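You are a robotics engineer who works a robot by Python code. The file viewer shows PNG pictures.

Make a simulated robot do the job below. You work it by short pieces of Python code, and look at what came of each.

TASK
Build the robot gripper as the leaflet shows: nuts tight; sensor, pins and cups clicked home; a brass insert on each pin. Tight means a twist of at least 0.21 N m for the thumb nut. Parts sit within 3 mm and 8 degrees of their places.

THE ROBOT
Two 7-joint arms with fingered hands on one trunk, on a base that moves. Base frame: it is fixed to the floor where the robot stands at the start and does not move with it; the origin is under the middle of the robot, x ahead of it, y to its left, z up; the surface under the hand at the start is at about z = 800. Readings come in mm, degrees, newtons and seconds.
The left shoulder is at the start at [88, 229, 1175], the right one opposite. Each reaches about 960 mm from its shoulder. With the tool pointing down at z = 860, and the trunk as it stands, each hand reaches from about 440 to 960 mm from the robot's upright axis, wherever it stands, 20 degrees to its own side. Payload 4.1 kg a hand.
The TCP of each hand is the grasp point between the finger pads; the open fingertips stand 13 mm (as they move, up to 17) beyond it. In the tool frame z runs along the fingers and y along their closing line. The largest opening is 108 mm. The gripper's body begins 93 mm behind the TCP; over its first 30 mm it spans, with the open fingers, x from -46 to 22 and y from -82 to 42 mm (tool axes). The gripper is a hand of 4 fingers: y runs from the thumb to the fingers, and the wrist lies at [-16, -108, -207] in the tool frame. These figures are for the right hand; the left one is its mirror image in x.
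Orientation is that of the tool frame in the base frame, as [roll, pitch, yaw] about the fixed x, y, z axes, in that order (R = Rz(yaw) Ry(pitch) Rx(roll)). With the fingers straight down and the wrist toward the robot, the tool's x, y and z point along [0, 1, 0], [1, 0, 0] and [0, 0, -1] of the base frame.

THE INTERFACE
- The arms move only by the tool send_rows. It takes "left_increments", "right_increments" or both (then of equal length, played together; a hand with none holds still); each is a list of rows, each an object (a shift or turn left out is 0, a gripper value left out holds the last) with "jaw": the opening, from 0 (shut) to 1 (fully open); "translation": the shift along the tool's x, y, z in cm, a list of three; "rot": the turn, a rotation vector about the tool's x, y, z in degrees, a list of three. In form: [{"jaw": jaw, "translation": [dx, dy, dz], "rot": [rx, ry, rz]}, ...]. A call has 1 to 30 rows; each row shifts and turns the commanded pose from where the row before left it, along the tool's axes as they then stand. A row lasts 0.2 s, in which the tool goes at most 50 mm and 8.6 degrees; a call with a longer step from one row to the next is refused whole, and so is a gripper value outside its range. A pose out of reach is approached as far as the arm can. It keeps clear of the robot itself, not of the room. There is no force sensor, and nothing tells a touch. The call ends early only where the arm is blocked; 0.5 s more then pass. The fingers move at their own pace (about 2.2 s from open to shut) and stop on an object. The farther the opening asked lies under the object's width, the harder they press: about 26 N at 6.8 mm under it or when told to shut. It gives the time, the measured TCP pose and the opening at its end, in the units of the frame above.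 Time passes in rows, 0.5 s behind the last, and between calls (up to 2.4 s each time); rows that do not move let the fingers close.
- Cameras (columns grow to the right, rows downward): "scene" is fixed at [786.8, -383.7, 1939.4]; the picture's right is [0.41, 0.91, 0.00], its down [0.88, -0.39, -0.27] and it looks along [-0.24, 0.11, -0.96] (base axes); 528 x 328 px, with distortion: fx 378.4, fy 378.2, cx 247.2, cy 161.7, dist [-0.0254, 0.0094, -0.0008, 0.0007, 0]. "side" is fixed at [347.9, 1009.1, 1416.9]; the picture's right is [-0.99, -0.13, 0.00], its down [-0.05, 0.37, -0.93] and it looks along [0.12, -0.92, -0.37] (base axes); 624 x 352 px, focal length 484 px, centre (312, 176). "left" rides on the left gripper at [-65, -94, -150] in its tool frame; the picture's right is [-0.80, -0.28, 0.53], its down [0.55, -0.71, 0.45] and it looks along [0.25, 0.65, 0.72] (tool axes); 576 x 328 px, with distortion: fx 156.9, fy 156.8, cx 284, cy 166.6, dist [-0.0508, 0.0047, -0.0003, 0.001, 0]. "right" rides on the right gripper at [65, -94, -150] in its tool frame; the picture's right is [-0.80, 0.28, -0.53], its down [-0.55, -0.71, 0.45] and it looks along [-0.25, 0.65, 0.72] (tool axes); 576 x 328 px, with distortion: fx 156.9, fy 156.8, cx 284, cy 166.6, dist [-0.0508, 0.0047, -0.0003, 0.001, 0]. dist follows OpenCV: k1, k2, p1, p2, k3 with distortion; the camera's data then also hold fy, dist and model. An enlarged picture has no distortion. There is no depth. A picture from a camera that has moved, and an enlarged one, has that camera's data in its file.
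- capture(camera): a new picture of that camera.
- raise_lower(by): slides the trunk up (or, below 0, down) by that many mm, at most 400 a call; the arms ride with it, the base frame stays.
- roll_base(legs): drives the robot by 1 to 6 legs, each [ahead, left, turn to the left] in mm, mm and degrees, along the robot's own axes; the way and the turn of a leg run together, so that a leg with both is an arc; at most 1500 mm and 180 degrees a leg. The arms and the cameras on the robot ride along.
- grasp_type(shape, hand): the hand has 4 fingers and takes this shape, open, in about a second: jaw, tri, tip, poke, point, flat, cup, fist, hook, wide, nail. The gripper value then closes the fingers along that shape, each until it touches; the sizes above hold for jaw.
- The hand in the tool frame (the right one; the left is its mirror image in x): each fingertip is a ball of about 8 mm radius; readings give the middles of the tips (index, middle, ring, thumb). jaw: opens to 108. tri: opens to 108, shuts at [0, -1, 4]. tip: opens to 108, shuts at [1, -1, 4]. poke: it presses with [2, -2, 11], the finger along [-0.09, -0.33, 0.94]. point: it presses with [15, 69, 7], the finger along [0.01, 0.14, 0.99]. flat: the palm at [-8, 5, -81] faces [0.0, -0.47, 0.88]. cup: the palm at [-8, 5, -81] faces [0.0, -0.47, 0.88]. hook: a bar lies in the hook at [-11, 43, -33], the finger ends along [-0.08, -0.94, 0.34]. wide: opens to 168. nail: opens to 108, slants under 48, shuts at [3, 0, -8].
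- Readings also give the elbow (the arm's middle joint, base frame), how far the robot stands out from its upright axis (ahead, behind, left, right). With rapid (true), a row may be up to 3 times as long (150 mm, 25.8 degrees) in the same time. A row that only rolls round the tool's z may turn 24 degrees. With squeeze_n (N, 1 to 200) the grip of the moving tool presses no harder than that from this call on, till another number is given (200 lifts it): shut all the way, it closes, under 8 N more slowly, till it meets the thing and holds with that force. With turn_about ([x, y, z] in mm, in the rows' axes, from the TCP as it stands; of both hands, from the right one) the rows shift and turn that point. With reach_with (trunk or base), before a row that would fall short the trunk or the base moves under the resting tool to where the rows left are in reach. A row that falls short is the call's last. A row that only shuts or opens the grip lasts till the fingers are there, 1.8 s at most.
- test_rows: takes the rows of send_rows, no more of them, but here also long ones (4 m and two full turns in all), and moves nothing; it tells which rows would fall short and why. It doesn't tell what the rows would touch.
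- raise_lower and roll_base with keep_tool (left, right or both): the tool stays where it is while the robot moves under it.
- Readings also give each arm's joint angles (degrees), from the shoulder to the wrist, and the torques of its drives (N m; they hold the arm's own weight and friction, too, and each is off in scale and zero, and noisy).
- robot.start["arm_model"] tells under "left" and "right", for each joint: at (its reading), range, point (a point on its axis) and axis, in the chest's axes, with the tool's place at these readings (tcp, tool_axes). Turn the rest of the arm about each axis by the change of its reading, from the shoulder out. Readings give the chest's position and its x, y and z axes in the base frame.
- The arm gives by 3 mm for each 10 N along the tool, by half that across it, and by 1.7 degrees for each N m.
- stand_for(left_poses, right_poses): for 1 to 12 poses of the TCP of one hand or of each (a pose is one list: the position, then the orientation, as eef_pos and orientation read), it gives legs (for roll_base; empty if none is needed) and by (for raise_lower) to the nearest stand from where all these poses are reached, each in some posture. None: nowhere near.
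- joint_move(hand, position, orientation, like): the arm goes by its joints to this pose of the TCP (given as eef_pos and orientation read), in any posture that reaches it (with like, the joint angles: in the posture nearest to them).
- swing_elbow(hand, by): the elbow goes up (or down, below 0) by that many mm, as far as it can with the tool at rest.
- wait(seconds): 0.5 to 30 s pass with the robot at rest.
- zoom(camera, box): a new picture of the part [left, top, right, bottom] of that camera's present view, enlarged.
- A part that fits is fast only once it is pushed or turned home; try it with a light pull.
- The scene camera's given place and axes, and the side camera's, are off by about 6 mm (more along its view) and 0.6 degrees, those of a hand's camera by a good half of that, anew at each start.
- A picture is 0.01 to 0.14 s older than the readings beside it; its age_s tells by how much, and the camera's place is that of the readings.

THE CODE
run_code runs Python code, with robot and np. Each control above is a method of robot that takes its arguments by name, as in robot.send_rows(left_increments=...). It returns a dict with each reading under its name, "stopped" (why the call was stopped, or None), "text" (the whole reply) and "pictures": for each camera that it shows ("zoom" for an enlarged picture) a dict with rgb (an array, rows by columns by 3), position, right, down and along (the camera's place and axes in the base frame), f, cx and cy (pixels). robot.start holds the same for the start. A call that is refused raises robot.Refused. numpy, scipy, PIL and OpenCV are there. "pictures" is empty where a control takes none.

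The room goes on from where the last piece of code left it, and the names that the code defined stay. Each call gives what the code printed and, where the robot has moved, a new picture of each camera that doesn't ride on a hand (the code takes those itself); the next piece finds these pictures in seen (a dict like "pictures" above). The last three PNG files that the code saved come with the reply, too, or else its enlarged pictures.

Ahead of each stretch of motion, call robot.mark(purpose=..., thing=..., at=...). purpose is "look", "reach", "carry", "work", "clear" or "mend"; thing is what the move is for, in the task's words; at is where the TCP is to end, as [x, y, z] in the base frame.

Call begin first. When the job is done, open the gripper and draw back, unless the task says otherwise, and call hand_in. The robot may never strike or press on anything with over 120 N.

Request:
begin()

```text
The code runs in /workdir/runs/start0.
t: 0.0
left_eef_pos: [598.4, -105.8, 1166.0]
left_orientation: [179.9, -0.1, 90.2]
left_width: 107.5
left_shape: jaw
left_fingertips: [[-8.9, 60.9, 4.9], [10.2, 60.7, 4.2], [27.7, 61.8, 0.1], [7.2, -60.9, 1.9]]
left_joint angles: [123.2, 32.4, -86.9, 80.1, -89.4, 78.5, -105.2]
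left_joint torques: [28.18, 7.18, 9.72, -5.11, 0.17, -0.28, 0.04]
left_elbow: [404.3, 232.2, 1396.1]
right_eef_pos: [445.8, -486.6, 1130.7]
right_orientation: [-179.8, 0.0, 90.1]
right_width: 107.6
right_shape: jaw
right_fingertips: [[8.6, 60.7, 3.6], [-9.4, 62.3, 4.2], [-27.7, 62.4, 0.4], [-7.1, -61.4, 1.6]]
right_joint angles: [-3.2, 85.9, 41.2, 130.7, 88.7, -92.4, 37.3]
right_joint torques: [6.74, 16.89, 5.78, -0.87, -1.16, 0.73, -0.04]
right_elbow: [86.6, -621.2, 1135.6]
trunk travel left (down, up): [-650.0, 290.0]
robot x, y, heading: [-0.1, 2.1, 0.1]
stands out: [679.0, 289.0, 311.0, 698.0]
chest position: [2.7, -1.9, 1142.6]
chest axes: [[1.0, 0.0, -0.0032], [0.0, 1.0, 0.0023], [0.0032, -0.0023, 1.0]]
at 0 s; pictures: scene, side
```

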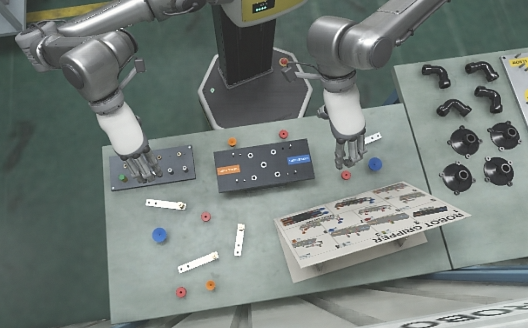

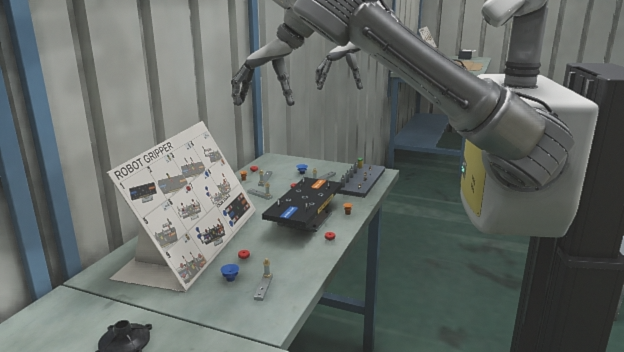

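```python
import numpy as np
from PIL import Image
print(robot.start.keys())
print(robot.start['pictures'].keys())
z=robot.zoom(camera="side",box=[100,115,260,295])
print(z['text'])
p=z['pictures']['zoom']; print(p['rgb'].shape,{k:v for k,v in p.items() if k!='rgb'})
z=robot.zoom(camera="scene",box=[265,170,480,290])
print(z['text'])
```

```text
dict_keys(['stopped', 'text', 't', 'left_eef_pos', 'left_orientation', 'left_width', 'left_shape', 'left_fingertips', 'left_joint angles', 'left_joint torques', 'left_elbow', 'right_eef_pos', 'right_orientation', 'right_width', 'right_shape', 'right_fingertips', 'right_joint angles', 'right_joint torques', 'right_elbow', 'trunk travel left (down, up)', 'robot x, y, heading', 'stands out', 'chest position', 'chest axes', 'pictures', 'arm_model'])
dict_keys(['scene', 'right', 'left', 'side'])
1.96 times; it has an f, cx and cy of its own
(352, 624, 3) {'position': array([ 347.9, 1009.1, 1416.9]), 'right': array([-0.9921, -0.1254,  0.    ]), 'down': array([-0.0464,  0.367 , -0.9291]), 'along': array([ 0.1165, -0.9217, -0.3699]), 'f': 945.6, 'cx': 570.1, 'cy': 119.3, 'age_s': 0.093}
2.43 times; it has an f, cx and cy of its own
at 0 s; pictures: 002_zoom.png, 003_zoom.png
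```

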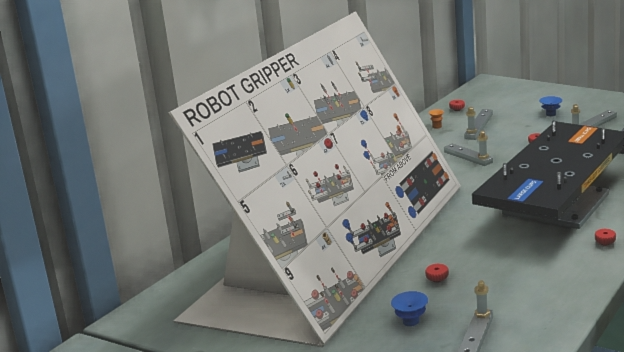

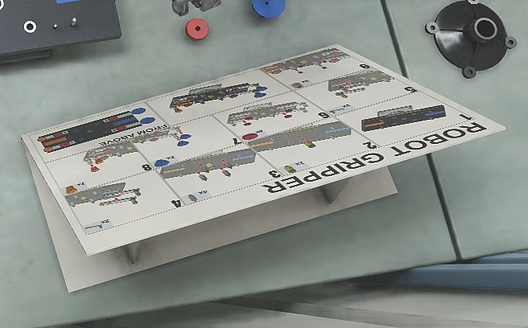

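```python
import cv2
for c in ['left','right']:
    r=robot.capture(camera=c)
    p=r['pictures'][c]
    print(c,{k:v for k,v in p.items() if k!='rgb'})
    Image.fromarray(p['rgb']).resize((1152,656),Image.LANCZOS).save(c+'.png')
print(robot.start['arm_model'])
```

```text
left {'position': array([ 504.4, -171. , 1315.7]), 'right': array([-0.2821, -0.7971, -0.5338]), 'down': array([-0.7051,  0.5496, -0.4482]), 'along': array([ 0.6506,  0.2499, -0.7172]), 'f': 156.9, 'cx': 284.0, 'cy': 166.6, 'fy': 156.8, 'dist': array([-0.0508,  0.0047, -0.0003,  0.001 ,  0.    ]), 'model': 'radial', 'age_s': 0.094}
right {'position': array([ 352.9, -422.3, 1280.6]), 'right': array([ 0.284 , -0.7984,  0.5311]), 'down': array([-0.7071, -0.5484, -0.4463]), 'along': array([ 0.6476, -0.2488, -0.7203]), 'f': 156.9, 'cx': 284.0, 'cy': 166.6, 'fy': 156.8, 'dist': array([-0.0508,  0.0047, -0.0003,  0.001 ,  0.    ]), 'model': 'radial', 'age_s': 0.088}
{'left': {'at': [123.2, 32.36, -86.92, 80.05, -89.36, 78.46, -105.17], 'range': [[-66.0, 170.0], [-23.0, 147.0], [-147.0, 147.0], [2.0, 144.0], [-164.0, 164.0], [-115.0, 115.0], [-172.0, 172.0]], 'point': [[66.3, 168.3, 0.1], [84.4, 232.0, 32.2], [177.0, 243.0, 99.3], [398.9, 237.7, 252.8], [457.3, 146.1, 271.6], [480.5, -83.4, 233.5], [513.9, -83.5, 189.8]], 'axis': [[0.0009, -0.956, -0.2933], [-0.5502, -0.2454, 0.7982], [-0.8057, -0.0953, -0.5846], [0.5611, 0.1933, -0.8048], [-0.326, 0.9454, -0.0003], [0.7671, 0.2647, 0.5844], [-0.6066, 0.0027, 0.795]], 'slides': [False, False, False, False, False, False, False], 'tcp': [590.0, -100.3, 27.3], 'tool_axes': [[-0.0009, 1.0, -0.004], [1.0, 0.0009, 0.006], [0.006, -0.004, -1.0]]}, 'right': {'at': [-3.21, 85.94, 41.21, 130.73, 88.68, -92.42, 37.26], 'range': [[-66.0, 170.0], [-23.0, 147.0], [-147.0,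 147.0], [2.0, 144.0], [-164.0, 164.0], [-115.0, 115.0], [-172.0, 172.0]], 'point': [[66.3, -163.0, 0.9], [65.1, -236.6, 1.1], [62.8, -351.2, -6.7], [82.1, -620.3, -5.5], [161.9, -581.3, 59.9], [329.5, -496.8, 199.2], [362.8, -497.0, 155.4]], 'axis': [[-0.001, -0.9547, 0.2977], [-0.9986, 0.0167, 0.0503], [-0.0201, -0.9975, -0.0681], [-0.621, -0.0409, 0.7827], [0.6069, 0.6069, 0.5132], [0.4816, -0.7945, 0.37], [0.6061, -0.003, -0.7954]], 'slides': [False, False, False, False, False, False, False], 'tcp': [438.8, -481.4, -7.2], 'tool_axes': [[0.0, 1.0, -0.0038], [1.0, 0.0, 0.0054], [0.0054, -0.0038, -1.0]]}}
at 0 s; pictures: left.png, right.png
```

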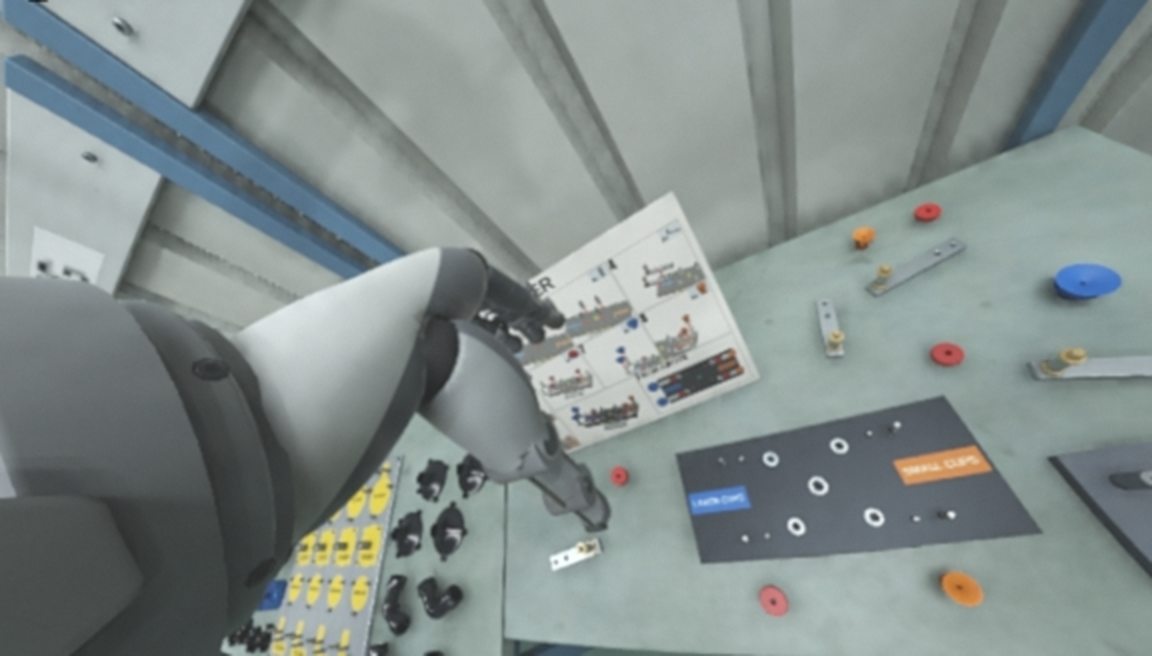

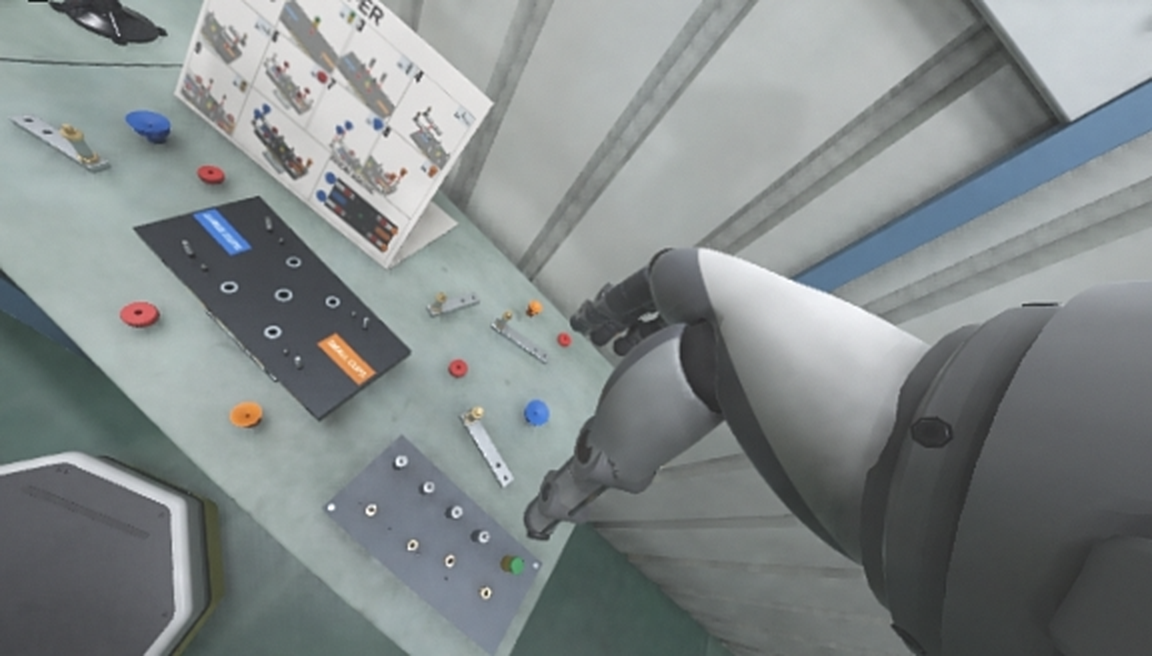

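```python
def cam_R(p): return np.array([p['right'],p['down'],p['along']],float)
def proj(p,X):
    X=np.asarray(X,float); c=(X-np.array(p['position']))@cam_R(p).T
    x=c[...,0]/c[...,2]; y=c[...,1]/c[...,2]
    if 'dist' in p and p['dist'] is not None:
        k1,k2,p1,p2,k3=p['dist']; r2=x*x+y*y; s=1+k1*r2+k2*r2*r2+k3*r2**3
        x,y=x*s+2*p1*x*y+p2*(r2+2*x*x), y*s+p1*(r2+2*y*y)+2*p2*x*y
    return np.stack([p['f']*x+p['cx'],p.get('fy',p['f'])*y+p['cy']],-1)
def ray(p,uv):
    u,v=uv
    if 'dist' in p and p['dist'] is not None:
        K=np.array([[p['f'],0,p['cx']],[0,p.get('fy',p['f']),p['cy']],[0,0,1.]])
        x,y=cv2.undistortPointsIter(np.array([[[u,v]]],float),K,np.array(p['dist'],float),None,None,(3,100,1e-9))[0,0]
    else: x=(u-p['cx'])/p['f']; y=(v-p['cy'])/p['f']
    d=np.array([x,y,1.])@cam_R(p); return np.array(p['position'],float),d/np.linalg.norm(d)
def onz(p,uv,z):
    o,d=ray(p,uv); return o+d*(z-o[2])/d[2]
def tri(rays):
    A=np.zeros((3,3));b=np.zeros(3)
    for o,d in rays:
        M=np.eye(3)-np.outer(d,d);A+=M;b+=M@o
    X=np.linalg.solve(A,b)
    return X,[float(np.linalg.norm(np.cross(X-o,d))) for o,d in rays]
SZ={'scene':(528,328),'side':(624,352),'left':(576,328),'right':(576,328)}
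def zoom(cam,box):
    return robot.zoom(camera=cam,box=[float(b) for b in box])['pictures']['zoom']
def mosaic(cam,box,k=6):
    W,H=SZ[cam]; tw,th=W/k,H/k
    base=robot.capture(camera=cam)['pictures'][cam]
    f=base['f']*k
    # virtual pinhole camera
    cs=[ray(base,(u,v))[1]@cam_R(base).T for u in (box[0],box[2]) for v in (box[1],box[3])]
    xs=[c[0]/c[2]*f for c in cs]; ys=[c[1]/c[2]*f for c in cs]
    x0,y0=min(xs),min(ys); w=int(max(xs)-x0); h=int(max(ys)-y0)
    out=np.zeros((h,w,3),np.float32); wt=np.zeros((h,w),np.float32)
    nx=max(1,int(np.ceil((box[2]-box[0]-tw)/(tw*0.88)))+1); ny=max(1,int(np.ceil((box[3]-box[1]-th)/(th*0.85)))+1)
    for u in np.linspace(box[0],max(box[0],box[2]-tw),nx):
        for v in np.linspace(box[1],max(box[1],box[3]-th),ny):
            u_=min(u,W-tw); v_=min(v,H-th)
            z=zoom(cam,[u_,v_,u_+tw,v_+th])
            s=f/z['f']
            Kv=np.array([[f,0,-x0],[0,f,-y0],[0,0,1]]); Kz=np.array([[z['f'],0,z['cx']],[0,z['f'],z['cy']],[0,0,1]])
            Hm=Kv@cam_R(base)@np.linalg.inv(cam_R(z))@np.linalg.inv(Kz)
            m=np.zeros(z['rgb'].shape[:2],np.float32); m[1:-1,1:-1]=1; m=cv2.distanceTransform(m.astype(np.uint8),cv2.DIST_L2,3); m=np.minimum(m,30)+1e-3
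            mw=cv2.warpPerspective(m,Hm,(w,h))
            out+=cv2.warpPerspective(z['rgb'].astype(np.float32),Hm,(w,h),flags=cv2.INTER_CUBIC,borderMode=cv2.BORDER_REPLICATE)*mw[...,None]; wt+=mw
    img=np.clip(out/np.maximum(wt,1e-6)[...,None],0,255).astype(np.uint8)
    return dict(rgb=img,position=np.array(base['position']),right=np.array(base['right']),down=np.array(base['down']),along=np.array(base['along']),f=f,cx=-x0,cy=-y0)
def save(p,name,s=1):
    im=p['rgb'] if isinstance(p,dict) else p
    if s!=1: im=cv2.resize(im,None,fx=s,fy=s,interpolation=cv2.INTER_CUBIC)
    Image.fromarray(im).save(name)
Ls=mosaic('side',[100,115,260,295]); save(Ls,'ls.png')
Lc=mosaic('scene',[265,170,480,290]); save(Lc,'lc.png')
print(Ls['rgb'].shape,Lc['rgb'].shape)
```

```text
(1080, 960, 3) (729, 1303, 3)
at 0 s; pictures: ls.png, lc.png
```

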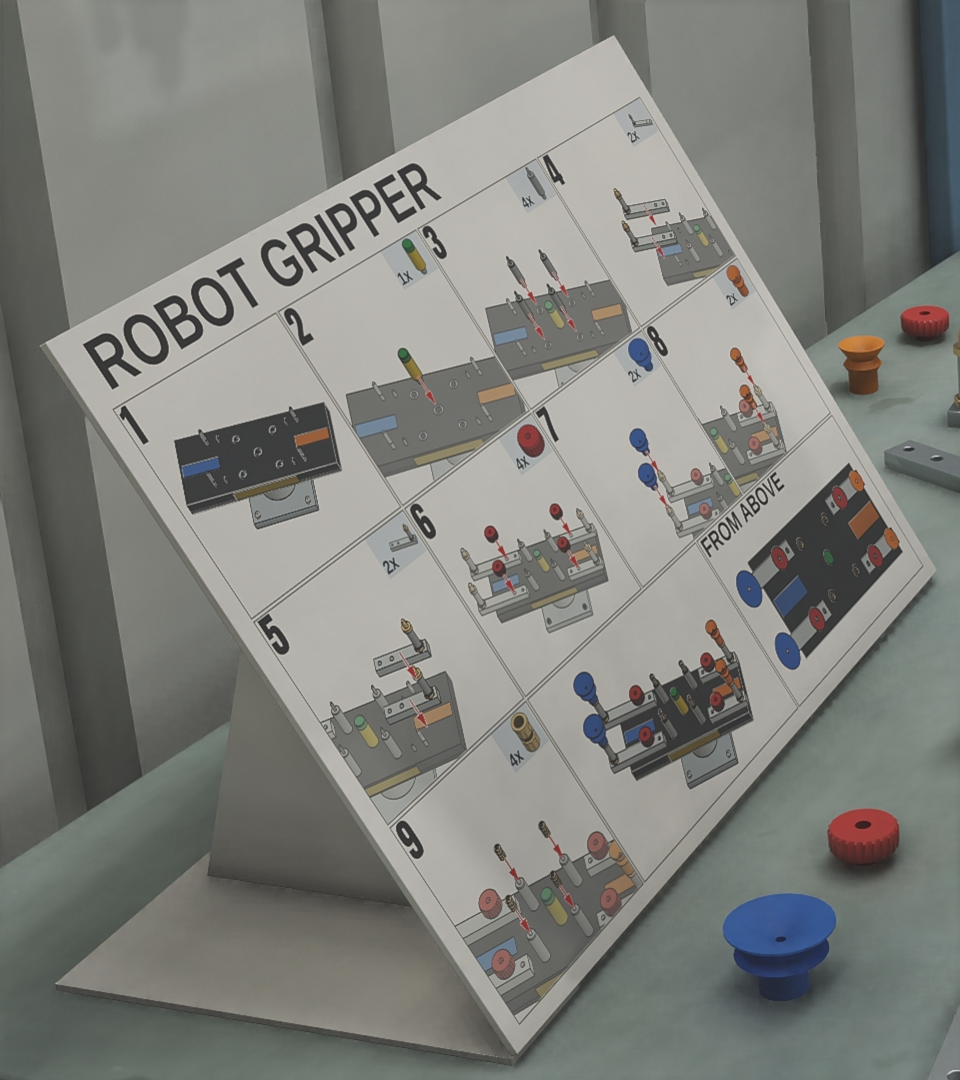

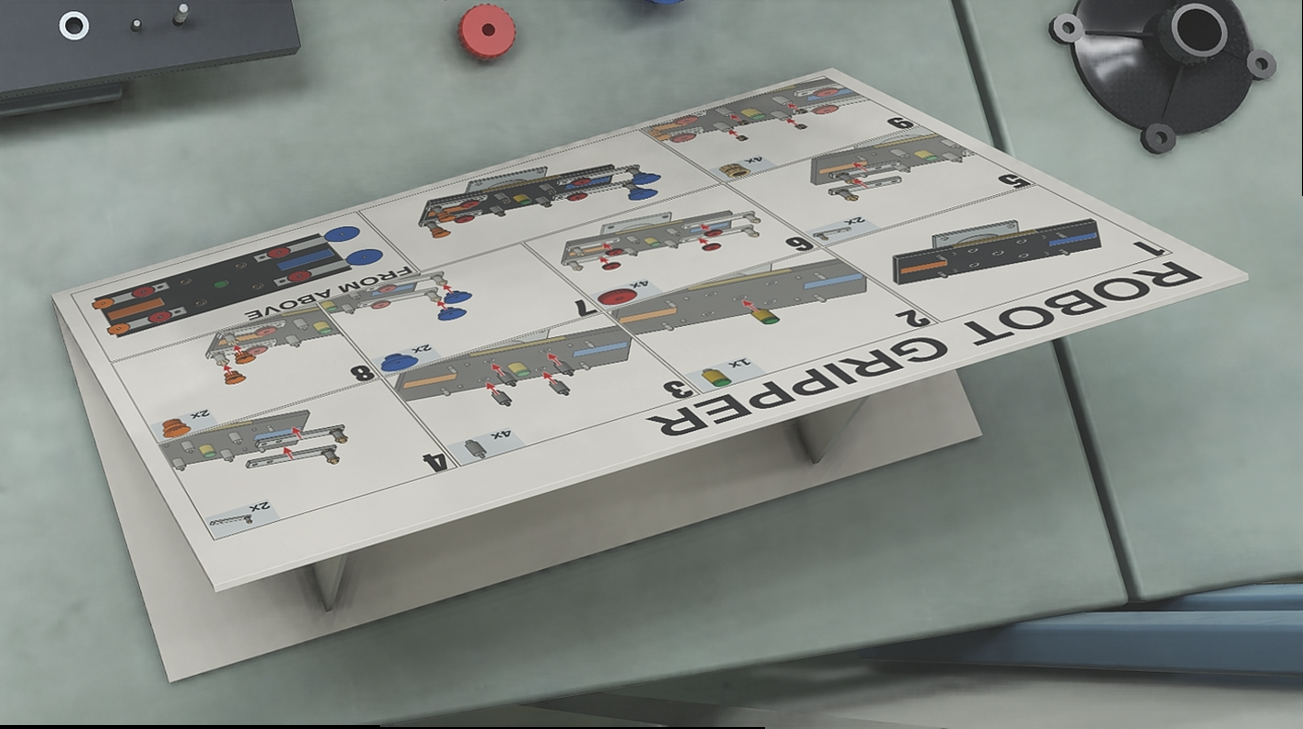

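```python
src=np.float32([[46,346],[614,36],[933,573],[517,1056]])
W,H=2000,1500
Hm=cv2.getPerspectiveTransform(src,np.float32([[0,0],[W,0],[W,H],[0,H]]))
im=cv2.warpPerspective(Ls['rgb'],Hm,(W,H),flags=cv2.INTER_CUBIC); save(im,'leaf.png')
Bc=mosaic('scene',[95,115,400,320]); save(Bc,'bc.png')
Bs=mosaic('side',[205,145,400,310]); save(Bs,'bs.png')
print(Bc['rgb'].shape,Bs['rgb'].shape)
```

```text
(1240, 1845, 3) (990, 1170, 3)
at 0 s; pictures: leaf.png, bc.png, bs.png
```

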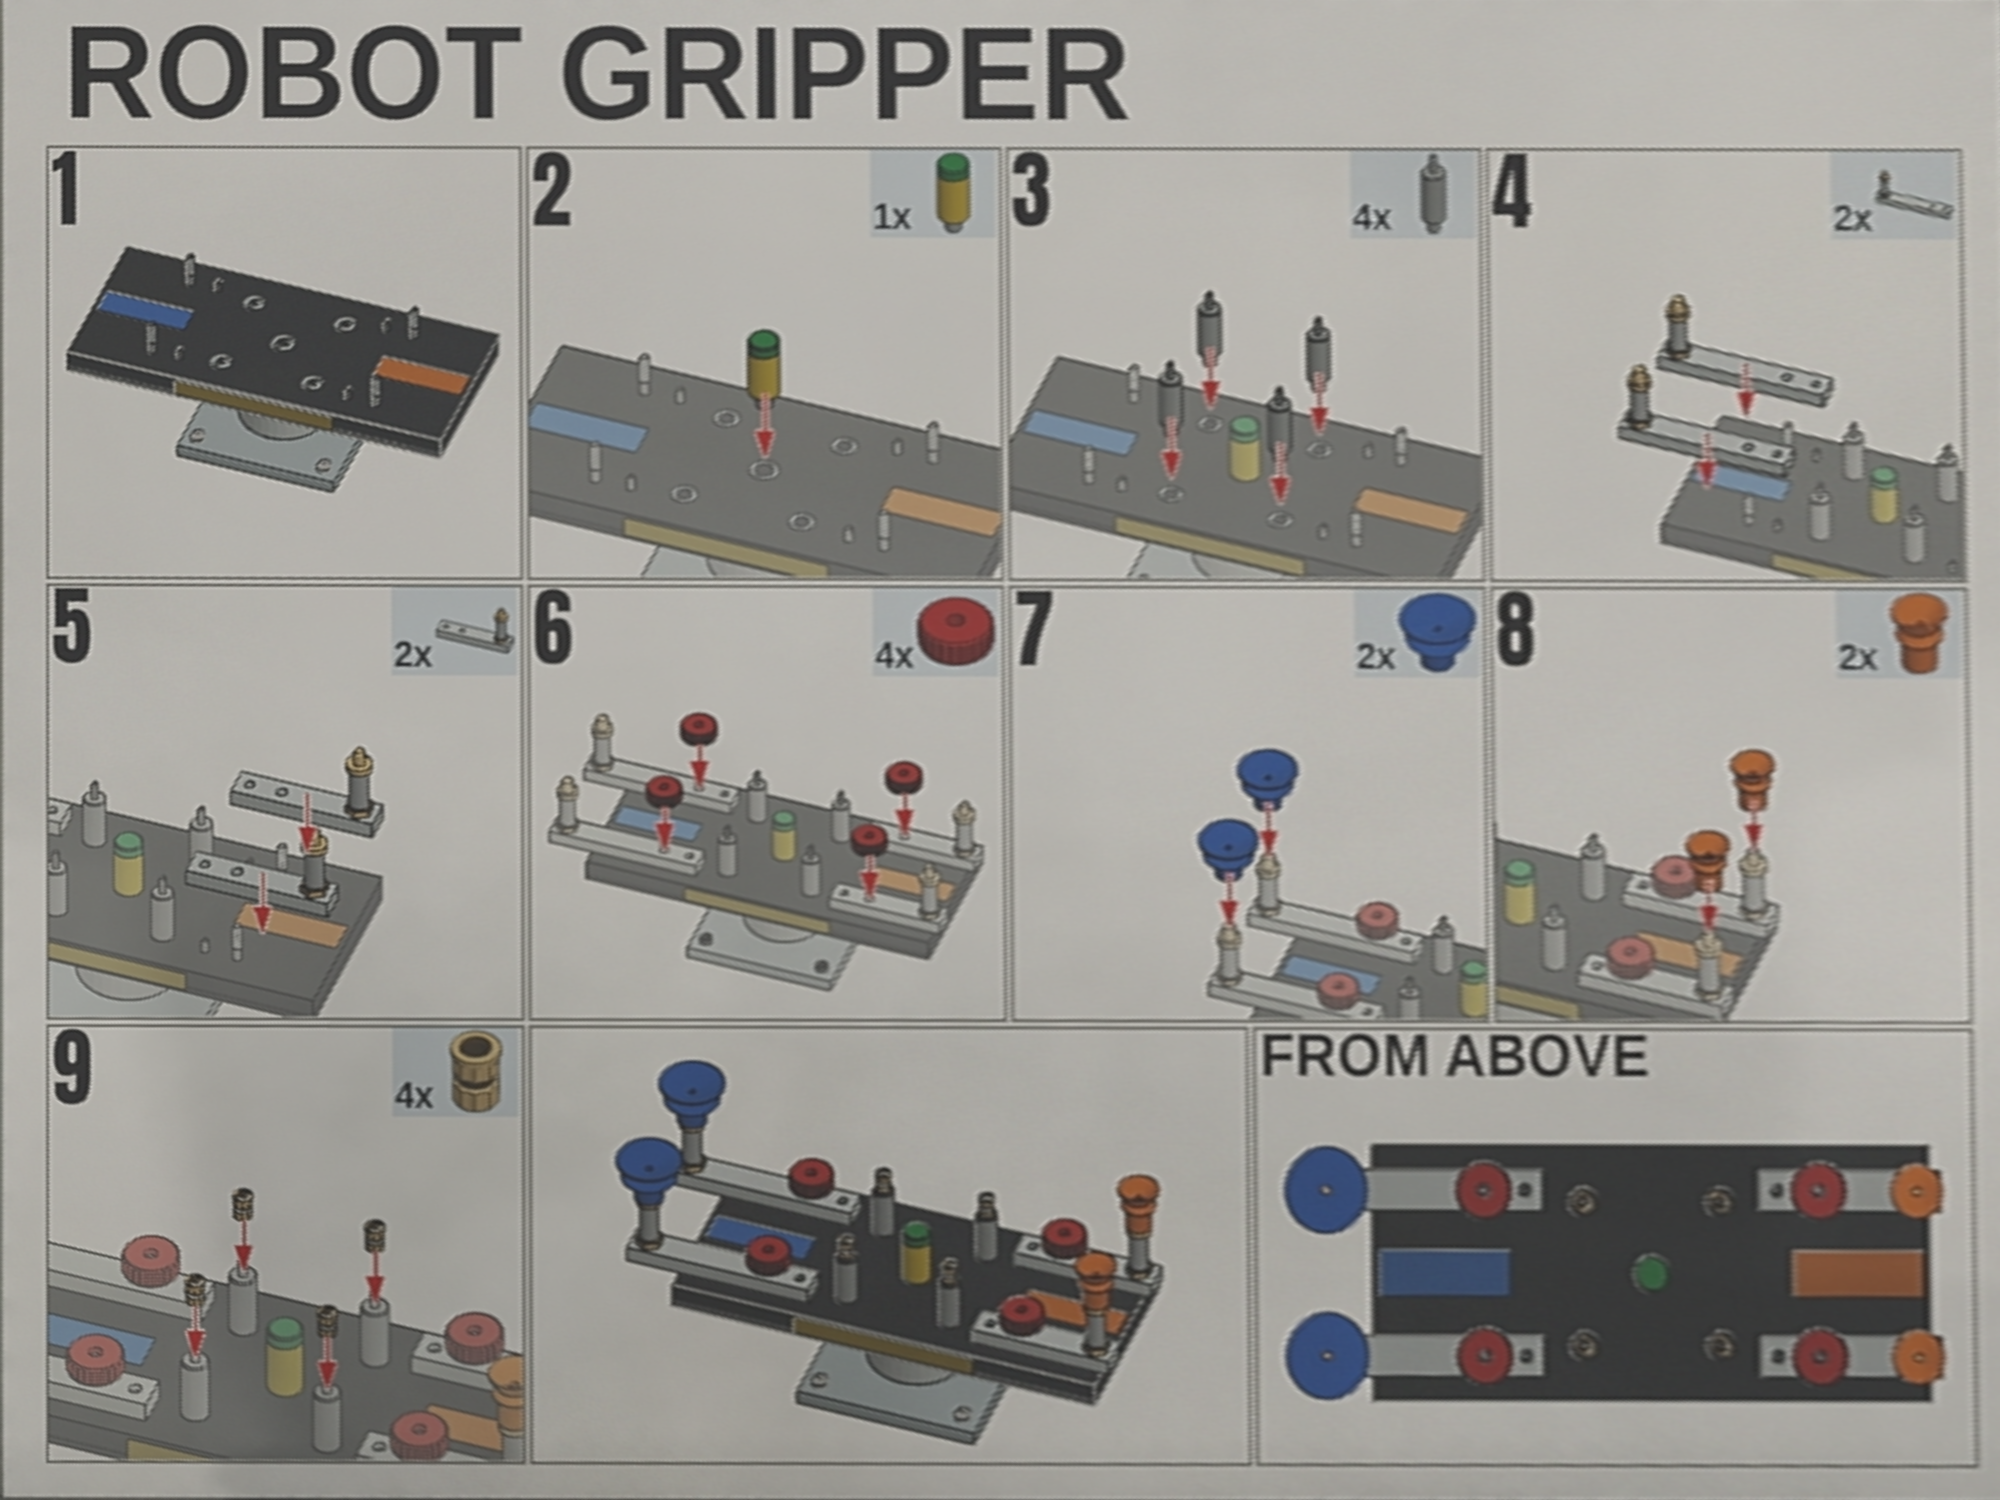

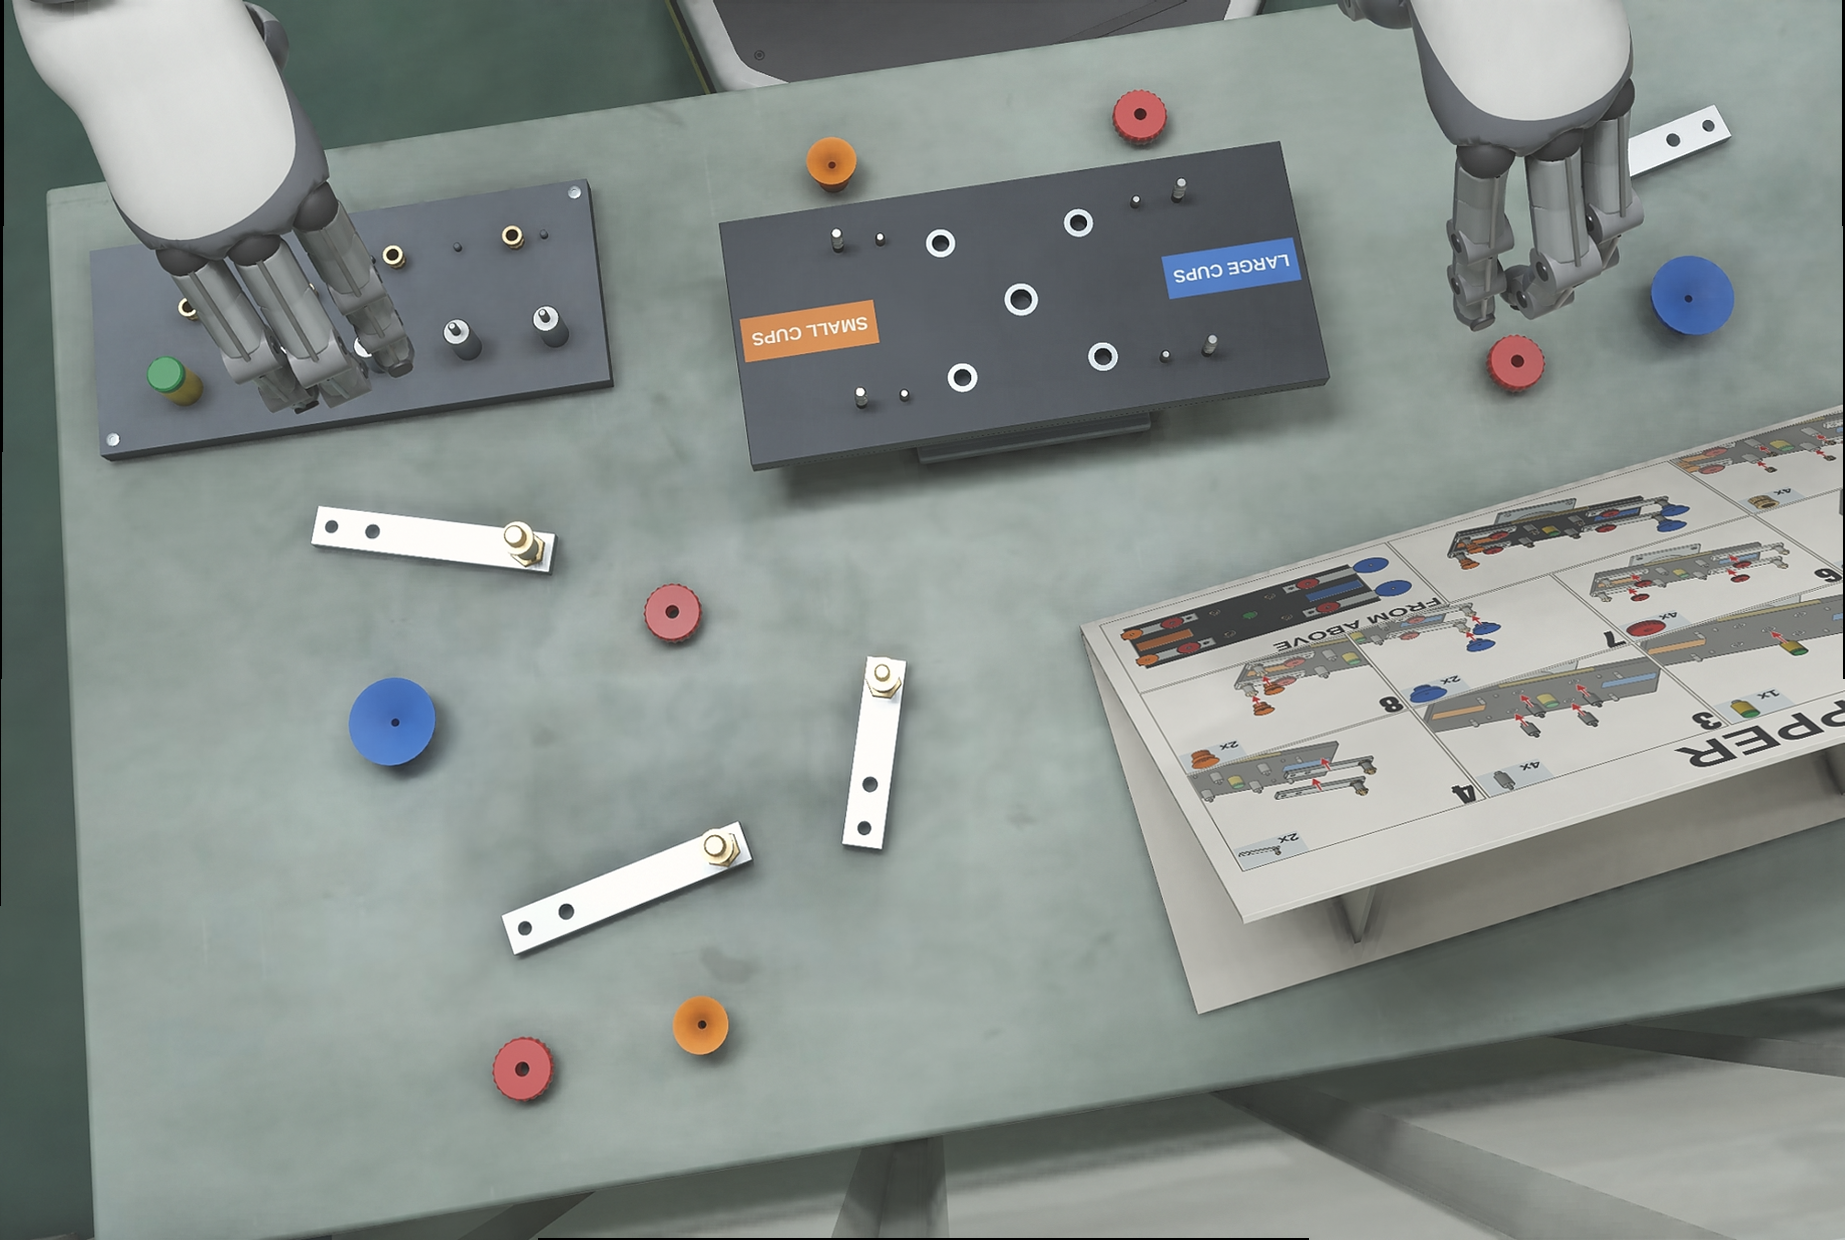

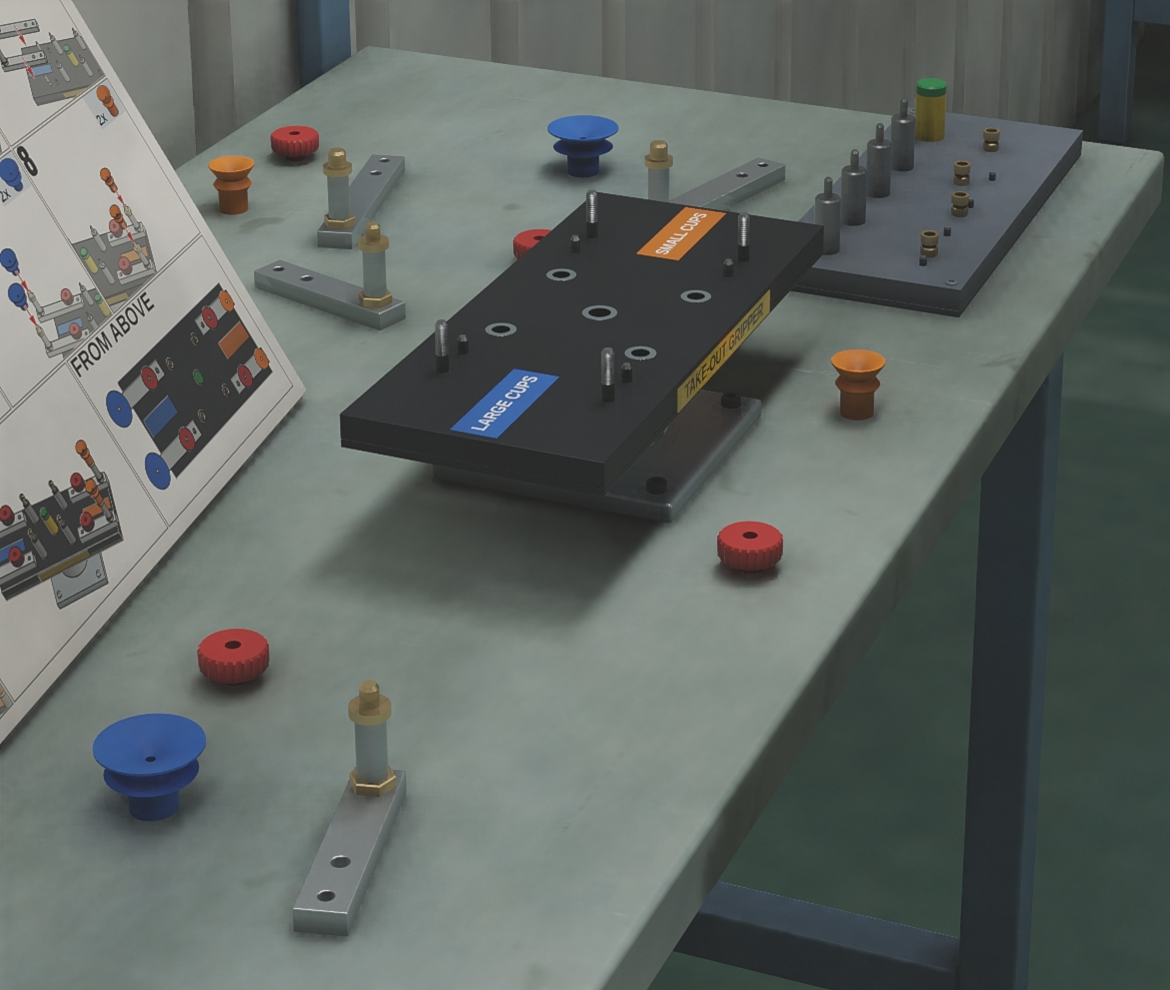

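```python
HL=mosaic('left',[265,90,576,325]); save(HL,'hl.png')
HR=mosaic('right',[0,45,300,328]); save(HR,'hr.png')
print(HL['rgb'].shape,HR['rgb'].shape)
```

```text
(1625, 2133, 3) (1977, 2090, 3)
at 0 s; pictures: none, as the robot has not moved
```

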